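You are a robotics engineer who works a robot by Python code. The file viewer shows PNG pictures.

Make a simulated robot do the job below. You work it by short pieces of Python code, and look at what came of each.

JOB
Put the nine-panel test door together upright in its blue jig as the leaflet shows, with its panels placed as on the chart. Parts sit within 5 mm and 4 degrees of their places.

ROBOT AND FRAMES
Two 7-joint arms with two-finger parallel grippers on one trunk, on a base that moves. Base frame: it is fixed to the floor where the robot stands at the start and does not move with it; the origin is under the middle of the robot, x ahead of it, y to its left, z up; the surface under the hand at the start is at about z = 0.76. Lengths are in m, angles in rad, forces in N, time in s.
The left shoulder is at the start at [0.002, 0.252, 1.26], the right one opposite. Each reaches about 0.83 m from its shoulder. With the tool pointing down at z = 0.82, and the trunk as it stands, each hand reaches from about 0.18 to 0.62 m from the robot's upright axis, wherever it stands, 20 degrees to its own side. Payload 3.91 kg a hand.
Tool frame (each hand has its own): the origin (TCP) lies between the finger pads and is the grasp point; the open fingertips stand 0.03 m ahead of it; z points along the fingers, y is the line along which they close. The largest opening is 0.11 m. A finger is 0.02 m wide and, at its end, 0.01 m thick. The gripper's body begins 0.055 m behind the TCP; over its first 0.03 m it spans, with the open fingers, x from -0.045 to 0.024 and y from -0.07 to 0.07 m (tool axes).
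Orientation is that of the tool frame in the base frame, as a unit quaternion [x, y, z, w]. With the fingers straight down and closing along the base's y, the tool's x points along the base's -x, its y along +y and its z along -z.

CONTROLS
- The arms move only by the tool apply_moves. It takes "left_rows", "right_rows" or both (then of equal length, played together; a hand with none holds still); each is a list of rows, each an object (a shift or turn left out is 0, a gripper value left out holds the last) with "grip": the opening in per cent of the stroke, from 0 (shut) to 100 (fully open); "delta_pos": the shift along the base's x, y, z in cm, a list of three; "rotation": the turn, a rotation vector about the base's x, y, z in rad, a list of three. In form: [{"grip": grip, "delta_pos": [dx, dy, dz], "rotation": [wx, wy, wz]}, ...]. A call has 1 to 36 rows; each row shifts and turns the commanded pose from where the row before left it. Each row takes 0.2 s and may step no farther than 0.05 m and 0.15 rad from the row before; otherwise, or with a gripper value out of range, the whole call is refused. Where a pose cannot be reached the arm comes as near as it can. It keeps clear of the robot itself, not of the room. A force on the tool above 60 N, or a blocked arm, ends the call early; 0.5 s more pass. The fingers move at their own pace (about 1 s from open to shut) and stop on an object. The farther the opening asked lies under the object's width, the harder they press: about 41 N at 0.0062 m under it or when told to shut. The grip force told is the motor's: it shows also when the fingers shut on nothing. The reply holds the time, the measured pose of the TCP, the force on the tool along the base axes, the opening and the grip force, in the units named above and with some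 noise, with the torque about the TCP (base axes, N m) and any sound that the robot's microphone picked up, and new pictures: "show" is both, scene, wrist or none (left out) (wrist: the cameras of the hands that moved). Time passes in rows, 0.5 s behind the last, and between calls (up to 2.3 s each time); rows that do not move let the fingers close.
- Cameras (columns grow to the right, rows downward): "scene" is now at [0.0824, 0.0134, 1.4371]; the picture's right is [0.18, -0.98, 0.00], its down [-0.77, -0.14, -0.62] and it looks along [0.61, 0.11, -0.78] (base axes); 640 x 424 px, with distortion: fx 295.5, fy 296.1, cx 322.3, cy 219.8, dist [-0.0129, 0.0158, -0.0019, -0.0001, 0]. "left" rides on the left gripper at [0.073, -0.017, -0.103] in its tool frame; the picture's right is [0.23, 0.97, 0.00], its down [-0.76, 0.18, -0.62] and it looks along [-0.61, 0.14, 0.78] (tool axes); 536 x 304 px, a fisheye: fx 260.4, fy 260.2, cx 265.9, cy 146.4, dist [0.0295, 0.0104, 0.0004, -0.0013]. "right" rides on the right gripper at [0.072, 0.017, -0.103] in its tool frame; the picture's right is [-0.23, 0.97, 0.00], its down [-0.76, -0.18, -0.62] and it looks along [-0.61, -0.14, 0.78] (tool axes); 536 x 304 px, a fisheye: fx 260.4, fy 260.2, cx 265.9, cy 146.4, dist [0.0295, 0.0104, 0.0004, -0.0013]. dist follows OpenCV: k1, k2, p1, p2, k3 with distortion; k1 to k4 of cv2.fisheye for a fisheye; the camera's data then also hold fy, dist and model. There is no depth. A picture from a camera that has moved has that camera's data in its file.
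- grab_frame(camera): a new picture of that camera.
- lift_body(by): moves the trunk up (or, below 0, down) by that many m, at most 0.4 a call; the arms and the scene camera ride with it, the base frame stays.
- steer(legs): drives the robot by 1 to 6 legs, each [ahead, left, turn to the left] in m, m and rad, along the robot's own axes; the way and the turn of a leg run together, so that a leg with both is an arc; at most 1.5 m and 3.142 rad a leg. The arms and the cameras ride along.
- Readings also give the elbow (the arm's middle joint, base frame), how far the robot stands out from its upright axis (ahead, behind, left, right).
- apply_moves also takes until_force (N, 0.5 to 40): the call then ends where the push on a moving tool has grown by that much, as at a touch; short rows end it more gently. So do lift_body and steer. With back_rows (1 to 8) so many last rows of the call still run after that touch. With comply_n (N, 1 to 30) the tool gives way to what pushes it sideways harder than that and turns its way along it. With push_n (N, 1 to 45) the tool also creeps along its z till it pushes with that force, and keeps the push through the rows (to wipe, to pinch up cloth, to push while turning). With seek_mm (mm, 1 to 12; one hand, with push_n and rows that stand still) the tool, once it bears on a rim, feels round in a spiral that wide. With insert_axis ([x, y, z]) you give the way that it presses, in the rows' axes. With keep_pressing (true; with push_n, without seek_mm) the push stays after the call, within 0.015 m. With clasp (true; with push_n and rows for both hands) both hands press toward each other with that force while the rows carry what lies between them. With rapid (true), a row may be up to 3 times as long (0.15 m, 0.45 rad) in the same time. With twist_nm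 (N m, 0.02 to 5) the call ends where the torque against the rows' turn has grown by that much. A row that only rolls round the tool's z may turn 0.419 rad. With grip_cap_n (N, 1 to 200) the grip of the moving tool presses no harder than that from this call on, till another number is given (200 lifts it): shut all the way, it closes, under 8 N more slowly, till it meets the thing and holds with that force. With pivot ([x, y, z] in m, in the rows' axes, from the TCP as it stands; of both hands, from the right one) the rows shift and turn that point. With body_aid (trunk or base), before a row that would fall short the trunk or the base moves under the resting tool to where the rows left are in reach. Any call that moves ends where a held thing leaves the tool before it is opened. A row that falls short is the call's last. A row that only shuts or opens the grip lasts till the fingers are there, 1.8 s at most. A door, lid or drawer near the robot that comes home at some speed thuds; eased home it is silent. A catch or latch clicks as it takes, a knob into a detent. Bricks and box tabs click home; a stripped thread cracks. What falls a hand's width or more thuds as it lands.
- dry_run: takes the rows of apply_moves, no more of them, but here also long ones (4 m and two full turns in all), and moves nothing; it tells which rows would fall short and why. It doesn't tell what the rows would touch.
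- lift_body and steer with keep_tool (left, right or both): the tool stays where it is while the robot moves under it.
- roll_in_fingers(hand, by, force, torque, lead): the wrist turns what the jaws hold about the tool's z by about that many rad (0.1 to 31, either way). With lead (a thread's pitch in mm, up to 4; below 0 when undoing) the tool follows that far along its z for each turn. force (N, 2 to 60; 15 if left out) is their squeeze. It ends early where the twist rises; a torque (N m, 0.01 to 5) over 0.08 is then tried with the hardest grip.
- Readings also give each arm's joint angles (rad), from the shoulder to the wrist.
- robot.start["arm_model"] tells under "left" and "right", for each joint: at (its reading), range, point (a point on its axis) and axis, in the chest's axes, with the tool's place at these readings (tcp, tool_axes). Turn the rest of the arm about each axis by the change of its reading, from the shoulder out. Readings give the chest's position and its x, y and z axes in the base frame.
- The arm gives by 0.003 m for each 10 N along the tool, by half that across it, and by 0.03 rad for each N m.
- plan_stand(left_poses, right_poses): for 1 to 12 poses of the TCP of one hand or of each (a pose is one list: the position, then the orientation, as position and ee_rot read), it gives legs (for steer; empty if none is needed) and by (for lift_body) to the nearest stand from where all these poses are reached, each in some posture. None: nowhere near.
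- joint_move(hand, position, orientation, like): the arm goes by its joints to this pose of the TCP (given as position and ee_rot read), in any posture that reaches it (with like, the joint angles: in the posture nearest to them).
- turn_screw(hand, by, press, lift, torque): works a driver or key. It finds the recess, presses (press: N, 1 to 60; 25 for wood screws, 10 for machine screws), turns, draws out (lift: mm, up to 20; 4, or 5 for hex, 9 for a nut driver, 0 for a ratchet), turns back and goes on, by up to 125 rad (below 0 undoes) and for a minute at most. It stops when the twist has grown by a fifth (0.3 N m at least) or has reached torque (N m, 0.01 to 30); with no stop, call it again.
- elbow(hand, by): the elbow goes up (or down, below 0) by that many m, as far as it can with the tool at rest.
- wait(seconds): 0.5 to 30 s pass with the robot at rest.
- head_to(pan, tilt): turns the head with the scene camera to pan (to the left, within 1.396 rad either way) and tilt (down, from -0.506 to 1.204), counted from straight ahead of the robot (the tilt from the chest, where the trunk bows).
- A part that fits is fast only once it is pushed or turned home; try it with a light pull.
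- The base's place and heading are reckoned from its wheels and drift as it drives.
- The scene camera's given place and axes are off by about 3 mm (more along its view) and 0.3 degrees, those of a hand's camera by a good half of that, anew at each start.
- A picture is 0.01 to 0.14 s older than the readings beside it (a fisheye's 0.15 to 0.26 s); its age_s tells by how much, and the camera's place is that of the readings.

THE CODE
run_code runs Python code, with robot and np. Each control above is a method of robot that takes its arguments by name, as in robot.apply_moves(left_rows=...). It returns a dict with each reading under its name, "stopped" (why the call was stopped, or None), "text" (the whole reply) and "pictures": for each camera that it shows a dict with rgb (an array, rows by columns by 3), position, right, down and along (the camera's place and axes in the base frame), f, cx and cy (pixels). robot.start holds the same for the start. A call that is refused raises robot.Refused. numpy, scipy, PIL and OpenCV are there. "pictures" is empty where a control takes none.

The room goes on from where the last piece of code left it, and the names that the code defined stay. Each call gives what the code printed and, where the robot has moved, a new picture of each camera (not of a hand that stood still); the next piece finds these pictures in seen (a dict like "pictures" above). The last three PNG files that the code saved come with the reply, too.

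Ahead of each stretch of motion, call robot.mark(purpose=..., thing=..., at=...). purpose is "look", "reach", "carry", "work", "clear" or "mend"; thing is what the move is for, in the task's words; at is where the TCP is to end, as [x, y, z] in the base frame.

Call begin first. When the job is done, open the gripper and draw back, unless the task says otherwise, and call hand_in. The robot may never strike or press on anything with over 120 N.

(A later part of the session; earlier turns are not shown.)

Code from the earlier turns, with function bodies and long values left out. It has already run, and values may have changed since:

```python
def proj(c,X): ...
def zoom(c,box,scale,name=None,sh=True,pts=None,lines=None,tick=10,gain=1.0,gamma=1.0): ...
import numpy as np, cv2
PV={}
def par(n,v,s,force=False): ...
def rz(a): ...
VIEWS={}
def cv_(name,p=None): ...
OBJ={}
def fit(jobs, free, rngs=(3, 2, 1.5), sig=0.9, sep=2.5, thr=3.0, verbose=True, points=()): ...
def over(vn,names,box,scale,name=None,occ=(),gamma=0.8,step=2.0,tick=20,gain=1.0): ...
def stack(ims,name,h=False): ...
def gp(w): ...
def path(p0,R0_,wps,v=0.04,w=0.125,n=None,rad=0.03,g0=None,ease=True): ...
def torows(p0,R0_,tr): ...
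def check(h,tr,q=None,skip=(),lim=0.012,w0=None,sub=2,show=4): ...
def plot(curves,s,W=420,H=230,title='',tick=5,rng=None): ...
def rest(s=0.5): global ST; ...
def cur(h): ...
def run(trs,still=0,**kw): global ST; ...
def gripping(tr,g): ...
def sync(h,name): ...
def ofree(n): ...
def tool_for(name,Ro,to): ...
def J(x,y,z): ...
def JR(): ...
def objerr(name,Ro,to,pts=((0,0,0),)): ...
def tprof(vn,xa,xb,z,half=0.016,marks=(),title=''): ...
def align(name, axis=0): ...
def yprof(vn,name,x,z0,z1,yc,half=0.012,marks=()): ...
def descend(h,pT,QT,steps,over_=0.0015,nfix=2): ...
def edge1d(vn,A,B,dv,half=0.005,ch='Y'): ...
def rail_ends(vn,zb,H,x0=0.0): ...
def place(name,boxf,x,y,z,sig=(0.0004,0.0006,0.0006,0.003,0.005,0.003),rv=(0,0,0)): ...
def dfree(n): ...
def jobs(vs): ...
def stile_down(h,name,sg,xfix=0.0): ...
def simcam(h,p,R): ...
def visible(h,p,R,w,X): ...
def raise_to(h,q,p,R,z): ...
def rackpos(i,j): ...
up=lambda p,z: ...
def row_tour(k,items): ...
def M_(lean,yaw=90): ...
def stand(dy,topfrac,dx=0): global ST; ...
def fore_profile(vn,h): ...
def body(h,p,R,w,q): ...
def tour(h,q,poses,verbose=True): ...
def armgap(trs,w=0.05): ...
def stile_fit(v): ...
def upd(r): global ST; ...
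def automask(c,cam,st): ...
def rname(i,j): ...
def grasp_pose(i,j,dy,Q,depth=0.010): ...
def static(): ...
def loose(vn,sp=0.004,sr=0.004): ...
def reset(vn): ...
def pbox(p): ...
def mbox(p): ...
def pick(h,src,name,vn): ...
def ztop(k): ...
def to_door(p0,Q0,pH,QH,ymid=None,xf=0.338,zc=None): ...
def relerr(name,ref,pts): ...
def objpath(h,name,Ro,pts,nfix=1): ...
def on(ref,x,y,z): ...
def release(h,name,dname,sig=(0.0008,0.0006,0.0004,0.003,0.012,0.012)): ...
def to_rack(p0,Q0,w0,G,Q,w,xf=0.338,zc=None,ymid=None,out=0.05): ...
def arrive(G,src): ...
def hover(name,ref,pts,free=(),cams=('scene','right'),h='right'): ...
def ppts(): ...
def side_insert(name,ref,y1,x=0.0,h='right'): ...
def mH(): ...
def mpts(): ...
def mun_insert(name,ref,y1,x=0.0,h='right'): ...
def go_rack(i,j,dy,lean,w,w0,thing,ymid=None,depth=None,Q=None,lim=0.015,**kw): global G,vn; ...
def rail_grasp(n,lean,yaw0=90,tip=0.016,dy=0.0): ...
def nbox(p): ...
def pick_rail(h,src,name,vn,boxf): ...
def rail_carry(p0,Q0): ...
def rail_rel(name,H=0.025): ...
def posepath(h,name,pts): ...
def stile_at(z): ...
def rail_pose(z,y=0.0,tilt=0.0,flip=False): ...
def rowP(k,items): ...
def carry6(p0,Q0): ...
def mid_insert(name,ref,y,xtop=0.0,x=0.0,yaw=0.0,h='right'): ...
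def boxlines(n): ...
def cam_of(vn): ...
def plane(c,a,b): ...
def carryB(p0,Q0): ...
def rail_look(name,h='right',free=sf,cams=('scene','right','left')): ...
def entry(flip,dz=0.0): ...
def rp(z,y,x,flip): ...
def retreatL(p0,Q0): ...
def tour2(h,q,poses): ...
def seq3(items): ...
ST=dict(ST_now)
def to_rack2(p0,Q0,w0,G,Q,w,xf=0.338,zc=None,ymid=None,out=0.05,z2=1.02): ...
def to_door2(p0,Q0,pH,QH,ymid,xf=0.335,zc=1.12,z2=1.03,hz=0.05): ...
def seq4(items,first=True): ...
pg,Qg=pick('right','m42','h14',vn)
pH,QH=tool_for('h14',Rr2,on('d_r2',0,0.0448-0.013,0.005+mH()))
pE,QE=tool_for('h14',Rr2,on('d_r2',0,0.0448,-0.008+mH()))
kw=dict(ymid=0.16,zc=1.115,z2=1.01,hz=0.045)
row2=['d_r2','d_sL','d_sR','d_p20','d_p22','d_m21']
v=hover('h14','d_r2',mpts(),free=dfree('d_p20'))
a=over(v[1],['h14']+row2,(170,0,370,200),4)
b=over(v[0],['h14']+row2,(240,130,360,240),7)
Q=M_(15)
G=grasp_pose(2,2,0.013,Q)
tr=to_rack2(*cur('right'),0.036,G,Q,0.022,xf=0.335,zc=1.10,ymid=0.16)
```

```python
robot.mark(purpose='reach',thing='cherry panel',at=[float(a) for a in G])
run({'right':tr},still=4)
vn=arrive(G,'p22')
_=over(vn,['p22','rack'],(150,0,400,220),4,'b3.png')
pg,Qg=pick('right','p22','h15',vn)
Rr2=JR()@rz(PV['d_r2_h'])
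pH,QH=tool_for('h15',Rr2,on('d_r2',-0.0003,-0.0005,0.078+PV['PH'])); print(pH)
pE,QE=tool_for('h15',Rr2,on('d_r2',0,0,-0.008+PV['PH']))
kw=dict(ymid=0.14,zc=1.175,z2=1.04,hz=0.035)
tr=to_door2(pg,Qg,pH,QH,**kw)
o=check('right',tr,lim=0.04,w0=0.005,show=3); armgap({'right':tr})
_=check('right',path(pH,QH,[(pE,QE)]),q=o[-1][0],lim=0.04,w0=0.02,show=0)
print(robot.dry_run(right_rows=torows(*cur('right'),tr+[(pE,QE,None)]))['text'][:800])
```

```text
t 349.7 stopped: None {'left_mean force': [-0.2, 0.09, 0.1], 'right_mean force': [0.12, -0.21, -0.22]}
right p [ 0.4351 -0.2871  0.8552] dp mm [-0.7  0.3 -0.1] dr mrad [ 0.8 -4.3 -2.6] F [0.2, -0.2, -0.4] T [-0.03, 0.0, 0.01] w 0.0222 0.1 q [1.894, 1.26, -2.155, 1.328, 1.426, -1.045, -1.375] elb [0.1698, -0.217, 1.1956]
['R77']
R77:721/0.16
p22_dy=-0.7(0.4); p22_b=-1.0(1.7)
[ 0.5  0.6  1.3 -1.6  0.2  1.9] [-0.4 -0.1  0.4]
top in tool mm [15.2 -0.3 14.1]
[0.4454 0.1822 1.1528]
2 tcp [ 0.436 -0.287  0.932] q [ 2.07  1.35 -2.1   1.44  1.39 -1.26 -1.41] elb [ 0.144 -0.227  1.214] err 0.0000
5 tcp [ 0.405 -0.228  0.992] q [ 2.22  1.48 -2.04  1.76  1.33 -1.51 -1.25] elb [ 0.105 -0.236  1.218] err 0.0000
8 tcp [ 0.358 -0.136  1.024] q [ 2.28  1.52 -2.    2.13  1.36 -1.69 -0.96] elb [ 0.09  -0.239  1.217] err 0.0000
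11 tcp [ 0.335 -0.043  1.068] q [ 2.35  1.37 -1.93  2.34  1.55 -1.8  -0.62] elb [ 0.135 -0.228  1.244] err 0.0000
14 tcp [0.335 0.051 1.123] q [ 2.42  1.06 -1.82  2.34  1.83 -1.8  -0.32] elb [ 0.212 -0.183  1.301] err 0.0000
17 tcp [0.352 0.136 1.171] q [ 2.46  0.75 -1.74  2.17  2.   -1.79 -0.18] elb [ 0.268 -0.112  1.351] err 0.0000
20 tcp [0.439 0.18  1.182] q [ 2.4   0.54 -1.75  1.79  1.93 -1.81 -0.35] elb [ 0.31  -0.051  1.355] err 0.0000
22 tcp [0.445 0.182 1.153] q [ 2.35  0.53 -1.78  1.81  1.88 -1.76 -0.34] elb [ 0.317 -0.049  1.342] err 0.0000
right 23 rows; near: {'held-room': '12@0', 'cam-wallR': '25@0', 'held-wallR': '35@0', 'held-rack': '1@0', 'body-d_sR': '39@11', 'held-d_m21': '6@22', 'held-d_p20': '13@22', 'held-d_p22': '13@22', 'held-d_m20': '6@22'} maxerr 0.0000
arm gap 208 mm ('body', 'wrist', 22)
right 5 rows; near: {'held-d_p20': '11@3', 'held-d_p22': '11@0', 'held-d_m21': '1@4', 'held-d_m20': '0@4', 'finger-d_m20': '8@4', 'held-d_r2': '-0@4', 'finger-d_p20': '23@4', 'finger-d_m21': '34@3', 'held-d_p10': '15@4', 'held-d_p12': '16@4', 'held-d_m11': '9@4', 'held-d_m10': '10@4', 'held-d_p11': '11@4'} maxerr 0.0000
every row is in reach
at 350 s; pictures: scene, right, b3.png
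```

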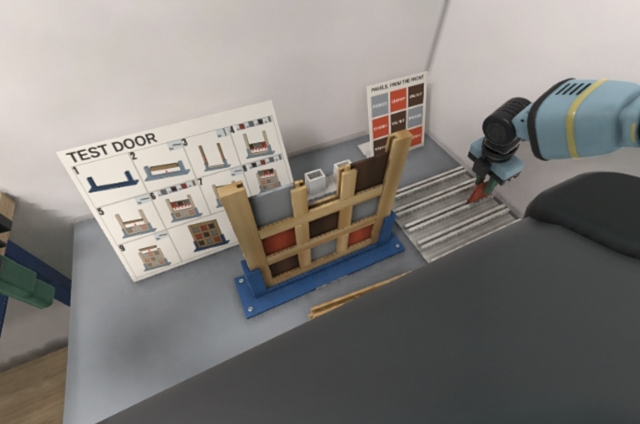

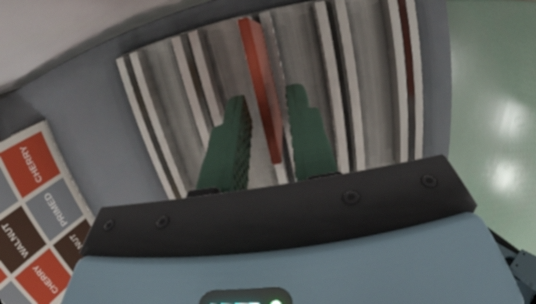

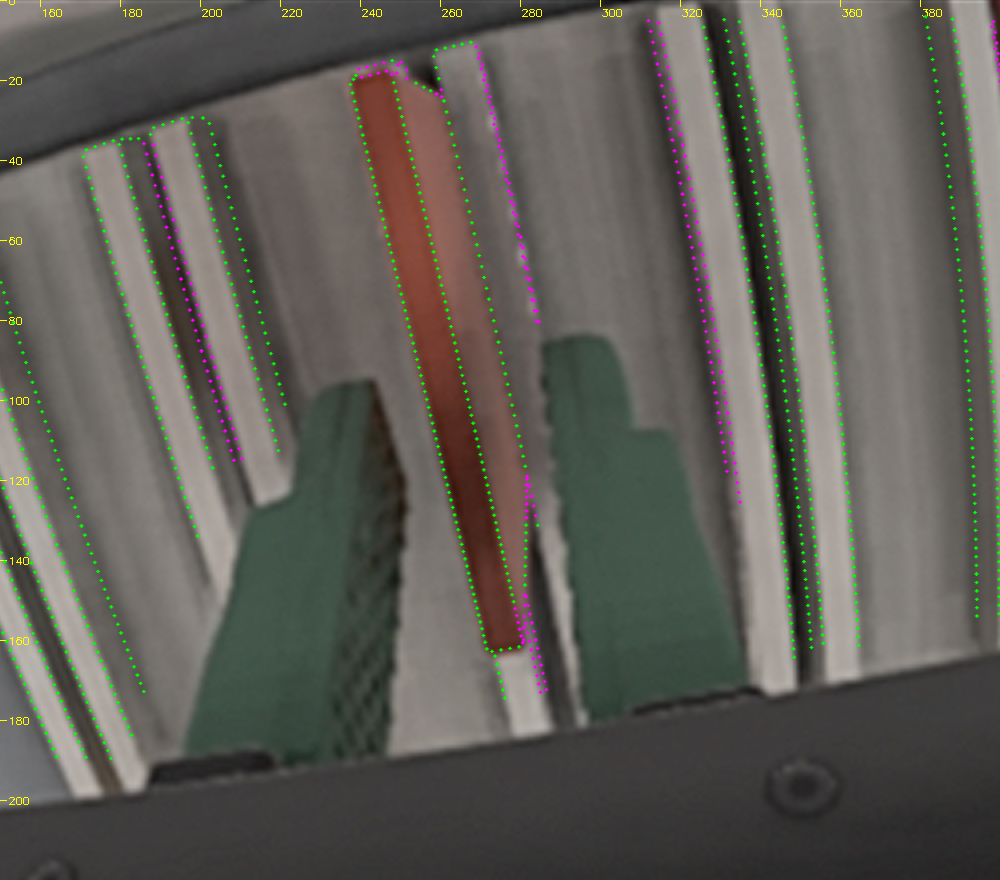

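```python
r=run({'right':[(pg,Qg,gp(0.016)),(pg,Qg,0)]})
assert 0.003<ST['right_gripper_width']<0.007
robot.mark(purpose='carry',thing='cherry panel',at=[float(a) for a in pE])
run({'right':to_door2(*cur('right'),pH,QH,**kw)},still=4)
v=hover('h15','d_r2',ppts(),free=['d_m20_y','d_m20_x','d_m21_y','d_m21_x'])
for n in ['d_m20','d_m21']: relerr(n,'d_r2',[(0,0,0)])
row2=['d_r2','d_sL','d_sR','d_p20','d_p22','d_m21','d_m20']
a=over(v[1],['h15']+row2,(170,0,370,200),4)
b=over(v[0],['h15']+row2,(255,105,375,220),7)
_=stack([a,b],'b1.png',h=True)
```

```text
t 350.7 stopped: None {}
right p [ 0.435  -0.2872  0.8554] dp mm [-0.7  0.3 -0.3] dr mrad [ 0.4 -2.7 -2.1] F [-0.2, 0.8, -0.1] T [0.01, -0.01, -0.01] w 0.0046 41.0 q [1.894, 1.258, -2.154, 1.326, 1.426, -1.045, -1.377] elb [0.1698, -0.217, 1.1956]
t 356.4 stopped: None {'left_mean force': [-0.14, 0.21, -0.04], 'right_mean force': [-0.1, -0.03, -0.4]}
right p [0.4459 0.1827 1.1521] dp mm [ 0.5  0.5 -0.7] dr mrad [ 3.2 -4.3 -1.7] F [0.5, 0.0, -0.5] T [-0.02, 0.0, 0.0] w 0.0046 41.1 q [2.363, 0.527, -1.799, 1.806, 1.887, -1.747, -0.34] elb [0.3161, -0.0454, 1.3452]
['S78', 'R78']
S78:1129/0.15 R78:267/0.22
h15_t0=0.1(0.3); h15_t1=0.1(0.1); h15_t2=0.0(0.5); h15_r0=-0.2(2.8); h15_r1=0.2(4.4); h15_r2=0.5(1.9); d_m20_y=44.6(0.4); d_m20_x=-0.0(0.5); d_m21_y=-45.4(0.4); d_m21_x=0.8(0.3)
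[ 0.5 -0.1 -0.1 -0.1 -0.  -0.4] [ 0.6 -0.   0.6]
h15 in d_r2 rot [-0.3 -2.5 -0.3] [array([  0.9 , -39.01, 102.85]), array([  0.92,  38.69, 102.82]), array([  0.71,  -0.13, 182.33])]
d_m20 in d_r2 rot [0.  0.  0.9] [array([-0.76, 44.61, 89.44])]
d_m21 in d_r2 rot [0.  0.1 1.4] [array([  0.09, -45.42,  89.6 ])]
at 356 s; pictures: scene, right, b1.png
```

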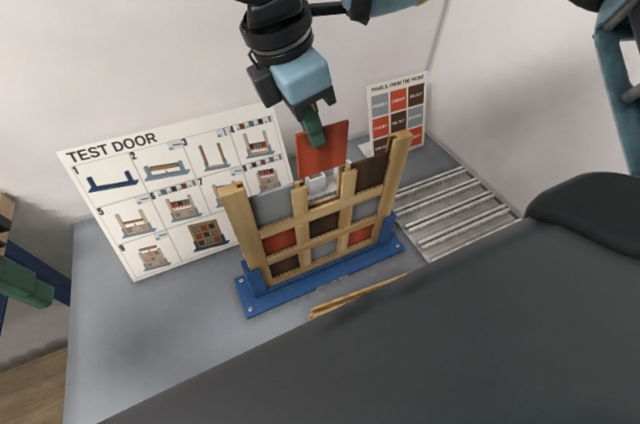

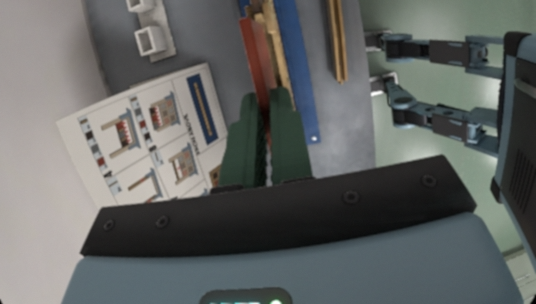

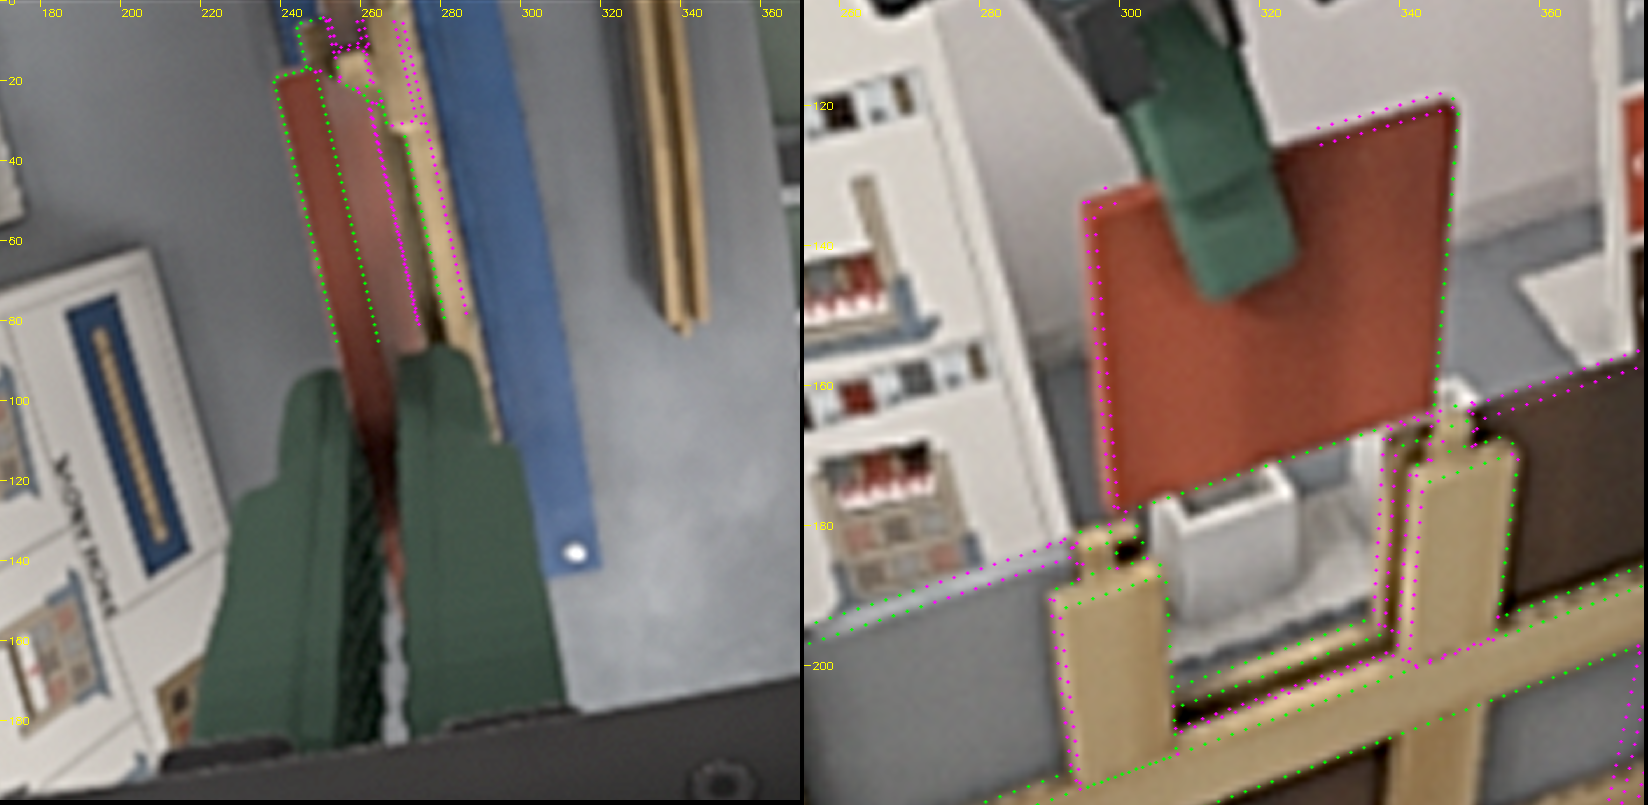

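```python
tr=mid_insert('h15','d_r2',-0.0004,-0.0004,-0.0003,0.006); print(len(tr))
run({'right':tr},until_force=4)
rest(0.5); print(ST['right_mean force'],ST['right_wrist_torque'])
v=hover('h15','d_r2',ppts())
a=over(v[1],['h15']+row2,(170,0,370,200),4)
b=over(v[0],['h15']+row2,(255,105,375,220),7)
_=stack([a,b],'b2.png',h=True)
```

```text
28
t 362.3 stopped: stopped in row 27 (right hand): the force on the tool changed by as much as was asked; the commanded pose now lies on the row's line, as far along as the tool got {'stopped in row 27 (right hand)': "the force on the tool changed by as much as was asked; the commanded pose now lies on the row's line, as far along as the tool got"}
right p [0.4441 0.1832 1.067 ] dp mm [-1.3  0.8  4.7] dr mrad [ 0.2  2.2 -3.4] F [-0.8, -0.3, 0.3] T [-0.02, 0.0, 0.02] w 0.0046 40.8 q [2.232, 0.531, -1.878, 1.876, 1.752, -1.616, -0.281] elb [0.3302, -0.0497, 1.3053]
[0.18, 0.28, 0.89] [-0.02, -0.04, -0.06]
['S79', 'R79']
S79:1048/0.15 R79:319/0.23
h15_t0=0.1(0.3); h15_t1=-0.0(0.1); h15_t2=-0.1(0.6); h15_r0=0.1(2.9); h15_r1=0.1(4.9); h15_r2=0.0(1.9)
[ 0.   0.2 -0.  -1.6 -0.7 -0.2] [ 1.  -0.6  0.5]
h15 in d_r2 rot [-1.4  1.   6.2] [array([ -0.26, -39.25,  17.88]), array([-0.74, 38.45, 17.76]), array([-0.42, -0.28, 97.32])]
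at 363 s; pictures: scene, right, b2.png
```

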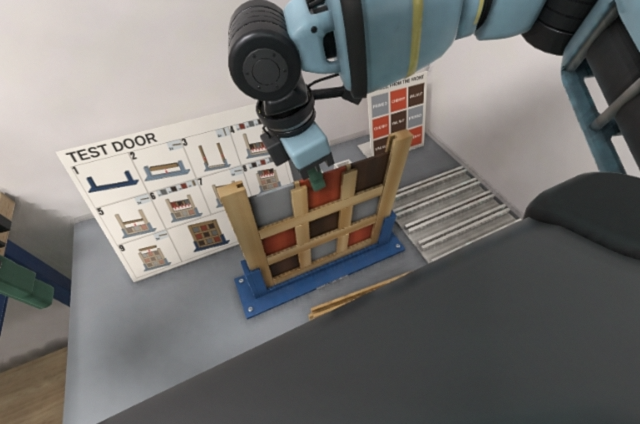

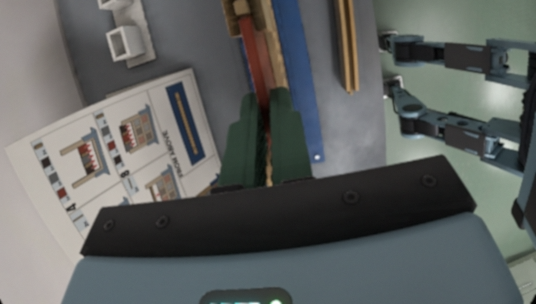

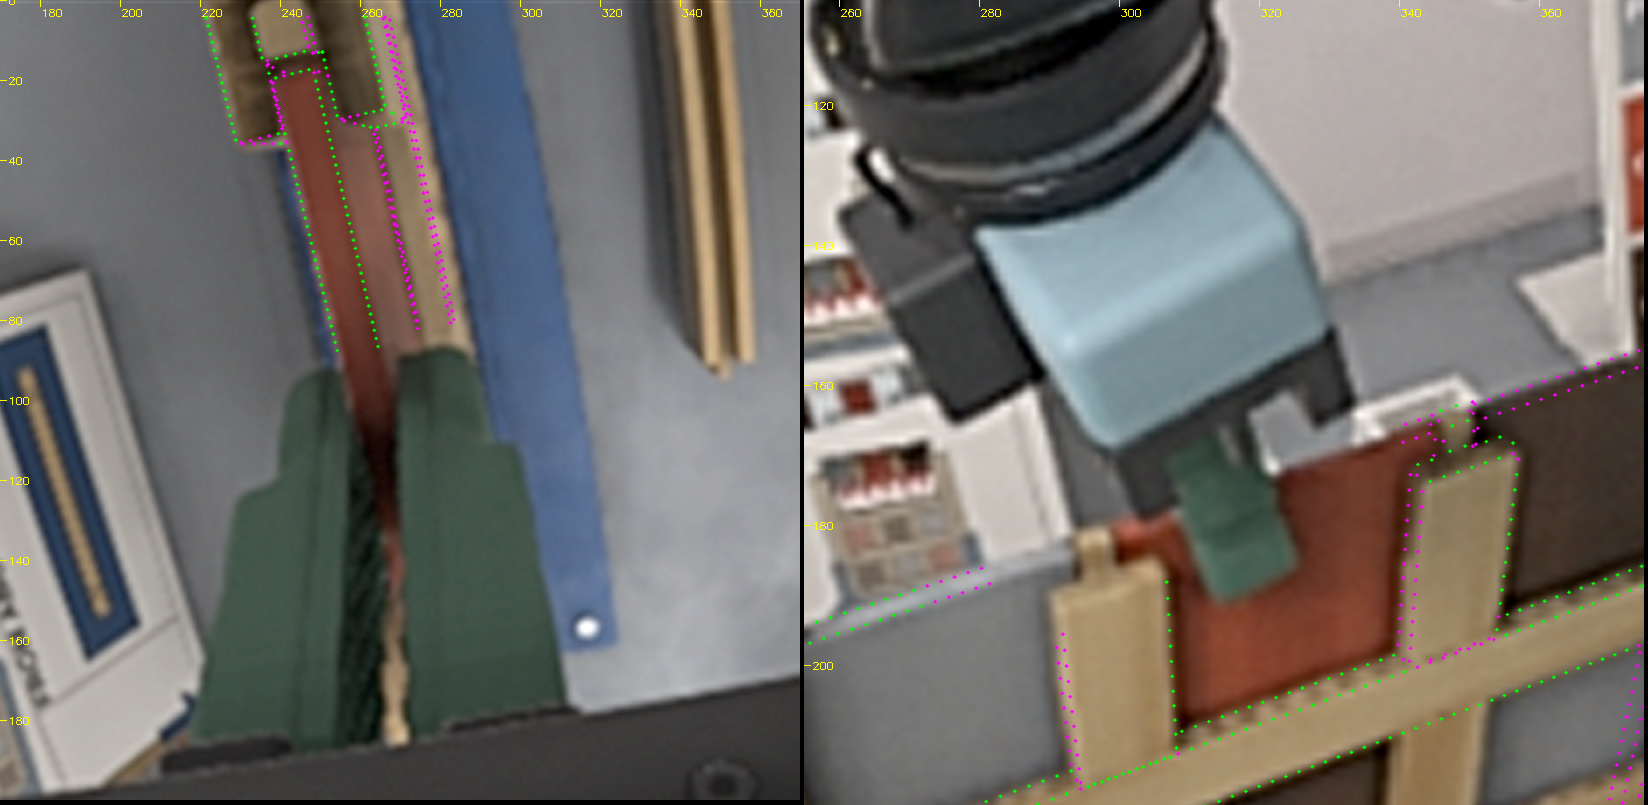

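```python
Rc,tc,bs=OBJ['rC'](PV); print(tc,PV['rC_h'])
cands=[]
for k,vw in VIEWS.items():
    try: c=cv_(k)
    except Exception: continue
    num=int(''.join(ch for ch in k if ch.isdigit()) or 0)
    if num<25: continue
    for sg in (1,-1):
        X=Rc@[0,sg*0.122,0.004]+tc; d=c['position']-X; n=sg*Rc[:,1]; uv=np.ravel(proj(c,X)); H,W=vw['rgb'].shape[:2]
        if d@n>0.03 and 3<uv[0]<W-3 and 3<uv[1]<H-3 and (-d)@c['along']>0:
            cands.append((d@n/np.linalg.norm(d)**2,k,sg,np.round(uv),round(np.linalg.norm(d),3),round(np.degrees(np.arccos(d@n/np.linalg.norm(d))))))
for a in sorted(cands,key=lambda a:-a[0])[:25]: print(a)
```

```text
[0.329  0.1159 0.7607] -0.08558658881361358
(np.float64(2.4066080138678636), 'R35', -1, array([312., 231.]), np.float64(0.318), 40)
(np.float64(2.3334455476101295), 'R56', -1, array([300., 169.]), np.float64(0.253), 54)
(np.float64(2.3258581962555085), 'R68', -1, array([355., 160.]), np.float64(0.267), 52)
(np.float64(2.205531940247538), 'R47', -1, array([368., 259.]), np.float64(0.294), 50)
(np.float64(2.1024866384536596), 'R65', -1, array([397., 218.]), np.float64(0.349), 43)
(np.float64(1.9734633741938385), 'R77', -1, array([399., 282.]), np.float64(0.4), 38)
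(np.float64(1.8078295405020446), 'R32', -1, array([449., 142.]), np.float64(0.307), 56)
(np.float64(1.7898000722758185), 'R29', -1, array([456., 253.]), np.float64(0.344), 52)
(np.float64(1.5692216717020568), 'R74', -1, array([469., 280.]), np.float64(0.445), 46)
(np.float64(1.4936239598822922), 'R71', -1, array([492., 239.]), np.float64(0.374), 56)
(np.float64(1.4237261708436428), 'R53', -1, array([486., 131.]), np.float64(0.341), 61)
(np.float64(0.7435964561752995), 'L59', 1, array([143.,  12.]), np.float64(0.617), 63)
(np.float64(0.7432650142126078), 'L25', 1, array([143.,  12.]), np.float64(0.617), 63)
(np.float64(0.7432224123700586), 'L44', 1, array([143.,  12.]), np.float64(0.618), 63)
(np.float64(0.7430707557398413), 'L39', 1, array([143.,  12.]), np.float64(0.617), 63)
(np.float64(0.7430190180504455), 'L38', 1, array([143.,  12.]), np.float64(0.617), 63)
(np.float64(0.7429516709389201), 'L41', 1, array([143.,  12.]), np.float64(0.618), 63)
(np.float64(0.74266816249993), 'L40', 1, array([143.,  12.]), np.float64(0.618), 63)
(np.float64(0.7423927793446841), 'L42', 1, array([143.,  12.]), np.float64(0.618), 63)
(np.float64(0.13690161766158188), 'S74', 1, array([313., 317.]), np.float64(0.653), 85)
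(np.float64(0.13467679163339064), 'S79', 1, array([313., 317.]), np.float64(0.655), 85)
(np.float64(0.13450773558111917), 'S78', 1, array([313., 317.]), np.float64(0.656), 85)
(np.float64(0.1343607603100692), 'S76', 1, array([313., 317.]), np.float64(0.656), 85)
(np.float64(0.13430868822197906), 'S75', 1, array([313., 317.]), np.float64(0.656), 85)
(np.float64(0.09878833156132302), 'S62', 1, array([302., 302.]), np.float64(0.726), 86)
at 363 s; pictures: none, as the robot has not moved
```

```python
ims=[]
for k,(u,w) in (('R68',(355,160)),('R32',(449,142)),('R53',(486,131)),('L59',(143,12))):
    c={**cv_(k),'rgb':np.clip(VIEWS[k]['rgbf'],0,255).astype(np.uint8)}
    ims.append(zoom(c,(u-22,max(w-14,0),u+22,max(w-14,0)+44),9,gamma=0.6,tick=10))
ims2=[]
for k,(u,w) in (('R68',(355,160)),('R32',(449,142)),('R53',(486,131)),('L59',(143,12))):
    c={**cv_(k),'rgb':np.clip(VIEWS[k]['rgbf'],0,255).astype(np.uint8)}
    sg=1 if k[0]=='L' else -1; L=0.122*sg; g=0.0037
    P=[(-0.01,L,0),(-g,L,0),(-g,L,0.008),(g,L,0.008),(g,L,0),(0.01,L,0),(0.01,L,0.036),(g,L,0.036),(g,L,0.028),(-g,L,0.028),(-g,L,0.036),(-0.01,L,0.036),(-0.01,L,0)]
    P=[Rc@np.array(a)+tc for a in P]
    ims2.append(zoom(c,(u-22,max(w-14,0),u+22,max(w-14,0)+44),9,gamma=0.6,tick=10,lines=list(zip(P[:-1],P[1:]))))
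_=stack([np.hstack(ims),np.hstack(ims2)],'c1.png')
```

```text
at 363 s; pictures: c1.png
```

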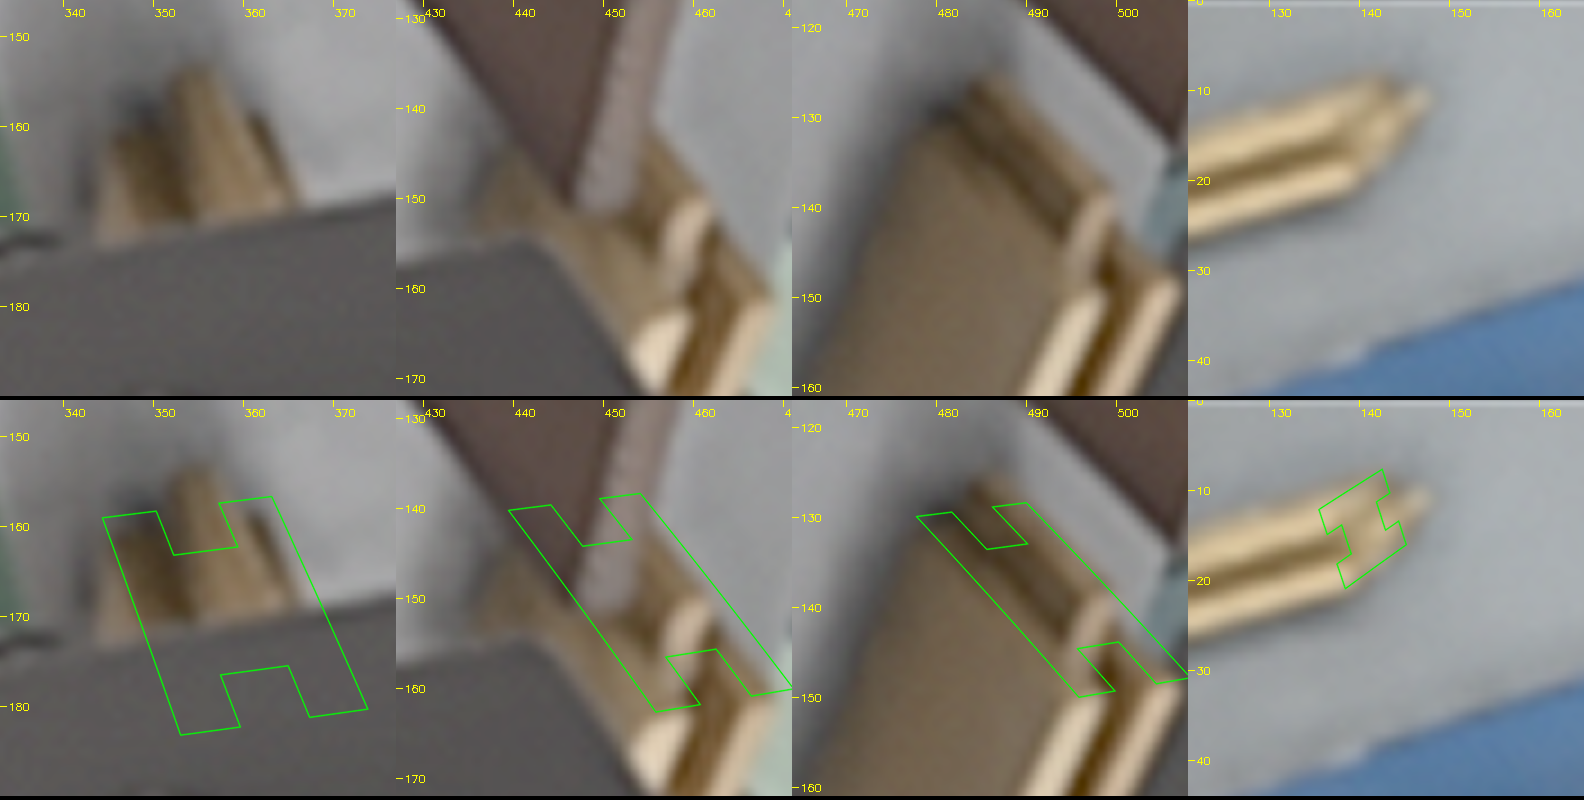

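```python
for k in ('R68','R53','R56'):
    c=cv_(k); f=lambda p:np.round(np.ravel(proj(c,Rc@np.array(p)+tc)),1)
    print(k,'face bottom',f((0.007,-0.122,0)),f((-0.007,-0.122,0)),'tenon tip z=8',f((0,-0.130,0.008)),'z=0',f((0,-0.130,0.0)),'top z=28',f((0,-0.130,0.028)))
c={**cv_('R56'),'rgb':np.clip(VIEWS['R56']['rgbf'],0,255).astype(np.uint8)}
for k,s in (('rC_x',0.001),('rC_y',0.002),('rC_h',0.004)): par(k,PV[k],s,True)
vsC=['R68','R53','R36','R37','R66','R67','R69','R70','R72','R73','R75','R76','R78','R79','L59']
fit([(k,['rC'],tuple(n for n in ('d_sR','d_sL','jig'))) for k in vsC],['rC_x','rC_y','rC_h'],rngs=(3,2,1.5))
_=stack([over('R68',['rC'],(333,140,377,184),9),over('R53',['rC'],(464,117,508,161),9),over('R79',['rC'],(325,60,369,104),9),over('R70',['rC'],(325,85,369,129),9)],'c1.png',h=True)
```

```text
R68 face bottom [347.2 158.7] [360.3 157. ] tenon tip z=8 [356.3 156.3] z=0 [354.2 151.5] top z=28 [361.9 169.5]
R53 face bottom [479.7 129.7] [488.2 128.6] tenon tip z=8 [490.1 127.5] z=0 [486.1 123.4] top z=28 [500.6 138.3]
R56 face bottom [292.3 167.7] [306.5 166.2] tenon tip z=8 [299.3 165. ] z=0 [298.7 160.2] top z=28 [300.9 178.1]
R68:3/1.12 R53:73/0.41 R36:112/0.17 R37:202/0.20 R66:29/0.13 R67:19/0.19 R69:135/0.15 R70:145/0.17 R72:175/0.18 R73:185/0.16 R75:109/0.14 R76:105/0.15 R78:79/0.20 R79:114/0.20 L59:46/0.11
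rC_x=329.1(0.1); rC_y=115.7(0.2); rC_h=-83.3(0.7)
at 363 s; pictures: c1.png
```

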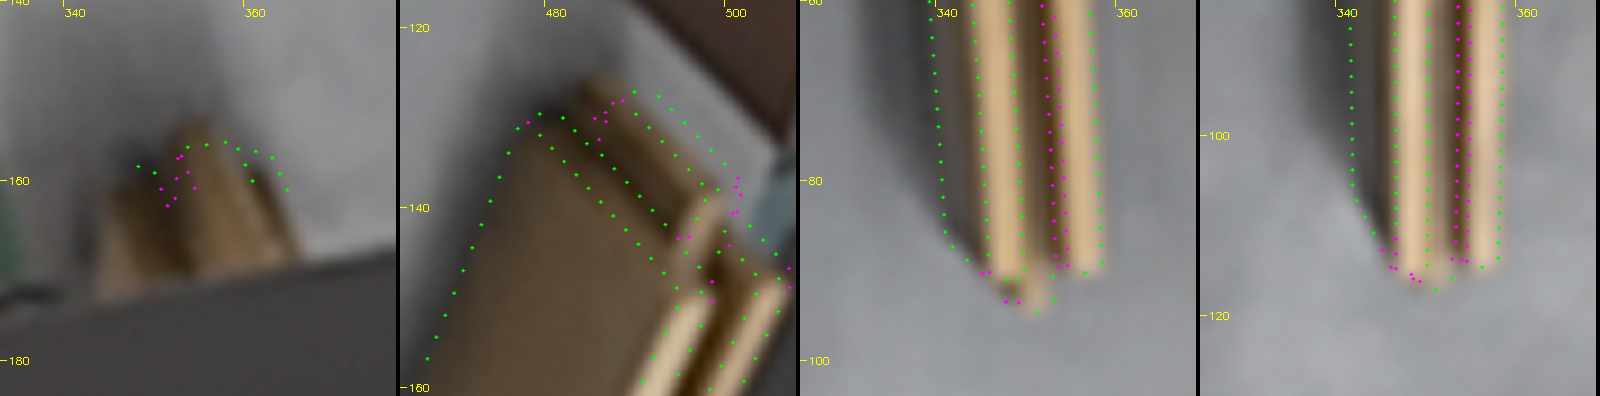

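```python
Rl,tl_,_=OBJ['leaf'](PV)
def best_views(X,n=12):
    out=[]
    for k,vw in VIEWS.items():
        try: c=cv_(k)
        except Exception: continue
        d=c['position']-X; uv=np.ravel(proj(c,X)); H,W=vw['rgb'].shape[:2]
        if (-d)@c['along']>0 and 10<uv[0]<W-10 and 10<uv[1]<H-10 and (k[0]=='S' or uv[1]<150):
            cs=abs(d@Rl[:,0])/np.linalg.norm(d); out.append((np.linalg.norm(d)/np.sqrt(cs),k,np.round(uv),round(np.linalg.norm(d),3),round(cs,2)))
    return sorted(out,key=lambda a:a[0])[:n]
for nm,(u,w) in (('above',(-0.13,0.04)),('s9',(0.15,0.04)),('s2',(0.05,0.22)),('done',(0.02,0.04))):
    X=Rl@[0,u,w]+tl_; print(nm,[(a[1],tuple(a[2].astype(int)),a[3],a[4]) for a in best_views(X)])
```

```text
above [('L8', (np.int64(71), np.int64(135)), np.float64(0.249), np.float64(0.78)), ('R25', (np.int64(108), np.int64(104)), np.float64(0.27), np.float64(0.9)), ('R34', (np.int64(117), np.int64(134)), np.float64(0.27), np.float64(0.89)), ('R24', (np.int64(120), np.int64(107)), np.float64(0.281), np.float64(0.88)), ('R33', (np.int64(130), np.int64(136)), np.float64(0.283), np.float64(0.87)), ('R46', (np.int64(141), np.int64(63)), np.float64(0.339), np.float64(0.85)), ('R55', (np.int64(150), np.int64(89)), np.float64(0.341), np.float64(0.85)), ('R45', (np.int64(149), np.int64(64)), np.float64(0.351), np.float64(0.84)), ('R36', (np.int64(165), np.int64(126)), np.float64(0.352), np.float64(0.83)), ('R54', (np.int64(158), np.int64(95)), np.float64(0.354), np.float64(0.83)), ('R58', (np.int64(167), np.int64(123)), np.float64(0.358), np.float64(0.83)), ('L2', (np.int64(196), np.int64(104)), np.float64(0.374), np.float64(0.87))]
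s9 [('L7', (np.int64(113), np.int64(96)), np.float64(0.16), np.float64(0.77)), ('L6', (np.int64(192), np.int64(111)), np.float64(0.189), np.float64(0.56)), ('L5', (np.int64(193), np.int64(111)), np.float64(0.19), np.float64(0.56)), ('L4', (np.int64(193), np.int64(111)), np.float64(0.19), np.float64(0.56)), ('L2', (np.int64(374), np.int64(140)), np.float64(0.433), np.float64(0.75)), ('L19', (np.int64(383), np.int64(41)), np.float64(0.491), np.float64(0.84)), ('L1', (np.int64(358), np.int64(108)), np.float64(0.512), np.float64(0.73)), ('L20', (np.int64(395), np.int64(108)), np.float64(0.559), np.float64(0.87)), ('L66', (np.int64(244), np.int64(108)), np.float64(0.595), np.float64(0.9)), ('L21', (np.int64(290), np.int64(95)), np.float64(0.605), np.float64(0.89)), ('L24', (np.int64(290), np.int64(95)), np.float64(0.605), np.float64(0.89)), ('L59', (np.int64(290), np.int64(95)), np.float64(0.605), np.float64(0.89))]
s2 [('L19', (np.int64(310), np.int64(129)), np.float64(0.431), np.float64(0.95)), ('L18', (np.int64(313), np.int64(74)), np.float64(0.489), np.float64(0.96)), ('L17', (np.int64(314), np.int64(71)), np.float64(0.493), np.float64(0.96)), ('L16', (np.int64(518), np.int64(103)), np.float64(0.418), np.float64(0.51)), ('R14', (np.int64(504), np.int64(128)), np.float64(0.55), np.float64(0.74)), ('R15', (np.int64(504), np.int64(127)), np.float64(0.551), np.float64(0.74)), ('R13', (np.int64(475), np.int64(84)), np.float64(0.601), np.float64(0.77)), ('R12', (np.int64(474), np.int64(81)), np.float64(0.606), np.float64(0.77)), ('S11', (np.int64(244), np.int64(126)), np.float64(0.683), np.float64(0.92)), ('S4', (np.int64(244), np.int64(126)), np.float64(0.683), np.float64(0.92)), ('S7', (np.int64(244), np.int64(126)), np.float64(0.683), np.float64(0.92)), ('S5', (np.int64(244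), np.int64(126)), np.float64(0.683), np.float64(0.92))]
done [('L2', (np.int64(298), np.int64(124)), np.float64(0.382), np.float64(0.85)), ('L19', (np.int64(315), np.int64(19)), np.float64(0.446), np.float64(0.92)), ('R46', (np.int64(189), np.int64(147)), np.float64(0.405), np.float64(0.71)), ('R45', (np.int64(194), np.int64(145)), np.float64(0.419), np.float64(0.7)), ('L1', (np.int64(293), np.int64(92)), np.float64(0.47), np.float64(0.8)), ('R67', (np.int64(202), np.int64(133)), np.float64(0.461), np.float64(0.74)), ('L20', (np.int64(334), np.int64(116)), np.float64(0.528), np.float64(0.92)), ('R66', (np.int64(205), np.int64(136)), np.float64(0.476), np.float64(0.73)), ('L0', (np.int64(362), np.int64(109)), np.float64(0.516), np.float64(0.73)), ('R21', (np.int64(339), np.int64(128)), np.float64(0.585), np.float64(0.88)), ('L66', (np.int64(188), np.int64(102)), np.float64(0.61), np.float64(0.87)), ('R14', (np.int64(464), np.int64(36)), np.float64(0.561), np.float64(0.73))]
at 363 s; pictures: none, as the robot has not moved
```

```python
def leafv(vn,res,u,w,sh=1.0):
    R,t,_=OBJ['leaf'](PV); Y,Z=np.meshgrid(np.arange(u[1],u[0],-res),np.arange(w[1],w[0],-res))
    X=np.stack([0*Y,Y,Z],-1)@R.T+t; uv=proj(cv_(vn),X).astype(np.float32)
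    f=np.clip(VIEWS[vn].get('rgbf',VIEWS[vn]['rgb']),0,255).astype(np.float32)
    f=f+sh*(f-cv2.GaussianBlur(f,(0,0),1.0))
    im=cv2.remap(f,uv[...,0],uv[...,1],cv2.INTER_CUBIC); im=im*235/np.percentile(im,95)
    return np.clip(im,0,255).astype(np.uint8)
ims=[leafv(k,0.00012,(-0.205,-0.04),(0.012,0.062)) for k in ('R25','R34','R24','R33')]
_=stack(ims,'c1.png')
ims=[leafv(k,0.00013,(0.09,0.21),(0.0,0.1)) for k in ('L7','L6')]
_=stack(ims,'c2.png',h=True)
```

```text
at 363 s; pictures: c1.png, c2.png
```

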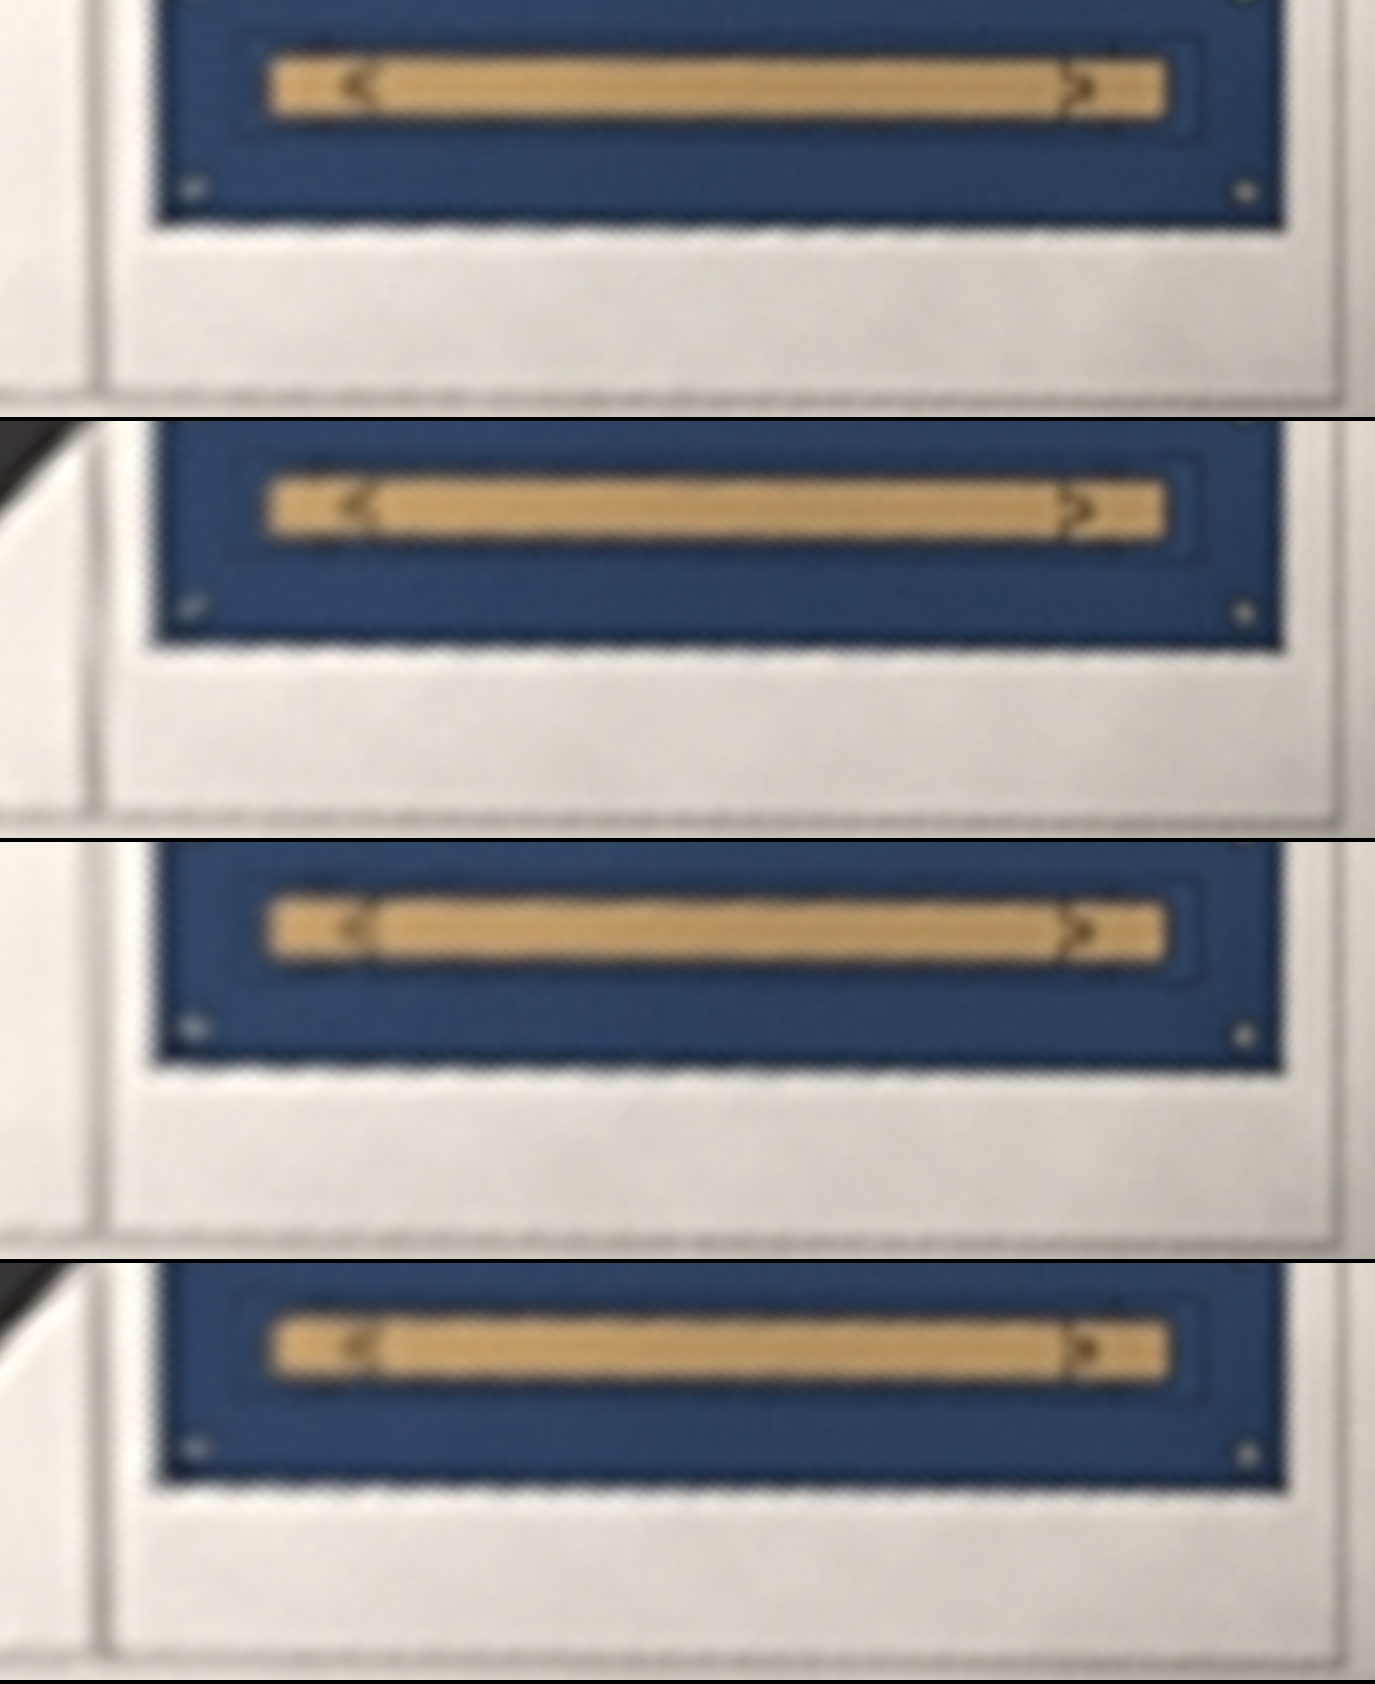

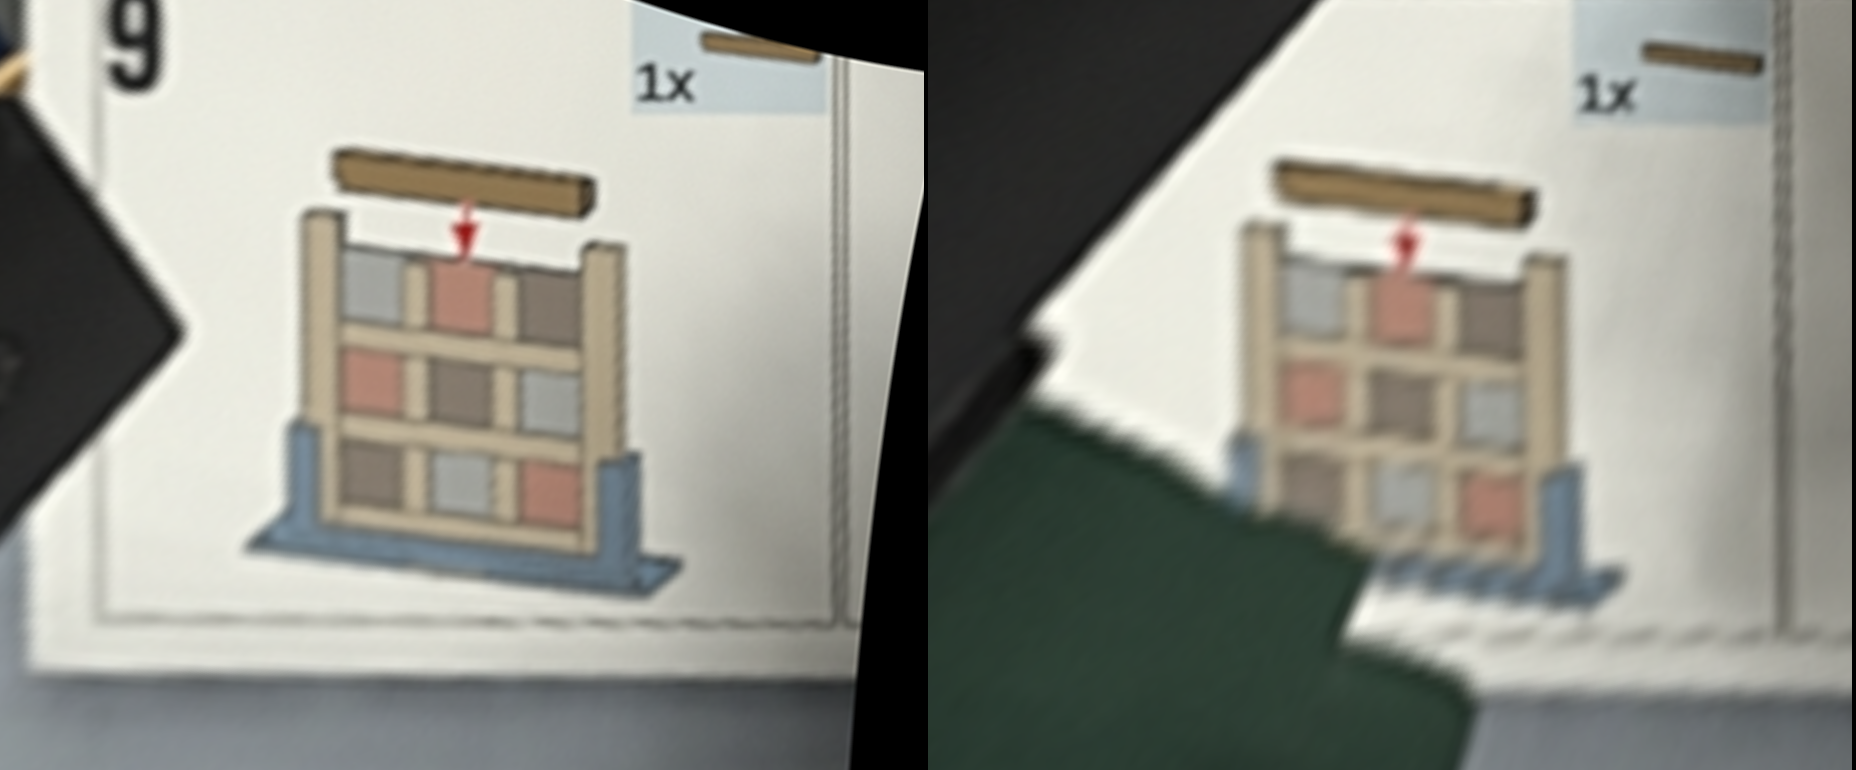

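```python
def leafraw(vn,res,u,w):
    R,t,_=OBJ['leaf'](PV); Y,Z=np.meshgrid(np.arange(u[1],u[0],-res),np.arange(w[1],w[0],-res))
    X=np.stack([0*Y,Y,Z],-1)@R.T+t; uv=proj(cv_(vn),X).astype(np.float32)
    return cv2.remap(VIEWS[vn]['rgbf'].astype(np.float32),uv[...,0],uv[...,1],cv2.INTER_CUBIC)
pl=[]
for k in ('R25','R34','R24','R33'):
    im=leafraw(k,0.00012,(-0.205,-0.04),(0.012,0.062))[...,0]
    a=im[20:150,450:1000].mean(1); b=im[20:150,295:325].mean(1); c=im[20:150,1115:1145].mean(1)
    pl.append(plot([(a/a.max()*100,(0,0,0)),(b/b.max()*100,(255,0,0)),(c/c.max()*100,(0,0,255))],np.arange(130)*0.00012,W=380,H=300,title=k,tick=2))
_=stack(pl,'c1.png',h=True)
print([k for k in VIEWS if int(''.join(ch for ch in k if ch.isdigit()) or 0)<14])
ks=[k for k in VIEWS if 6<=int(''.join(ch for ch in k if ch.isdigit()) or 0)<=11]
ims=[]
for k in ks:
    im=cv2.resize(VIEWS[k]['rgb'],(480,300)); cv2.putText(im,k,(5,20),0,0.7,(255,255,0),2); ims.append(im)
while len(ims)%4: ims.append(np.zeros_like(ims[0]))
_=stack([np.hstack(ims[i:i+4]) for i in range(0,len(ims),4)],'c2.png')
```

```text
['S0', 'L0', 'R0', 'S1', 'L1', 'R1', 'S2', 'L2', 'R2', 'S3', 'L3', 'R3', 'S4', 'L4', 'S5', 'L5', 'S6', 'L6', 'S7', 'L7', 'S8', 'L8', 'S9', 'L9', 'R10', 'S11', 'L11', 'R11', 'S12', 'L12', 'R12', 'S13', 'L13', 'R13']
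at 363 s; pictures: c1.png, c2.png
```

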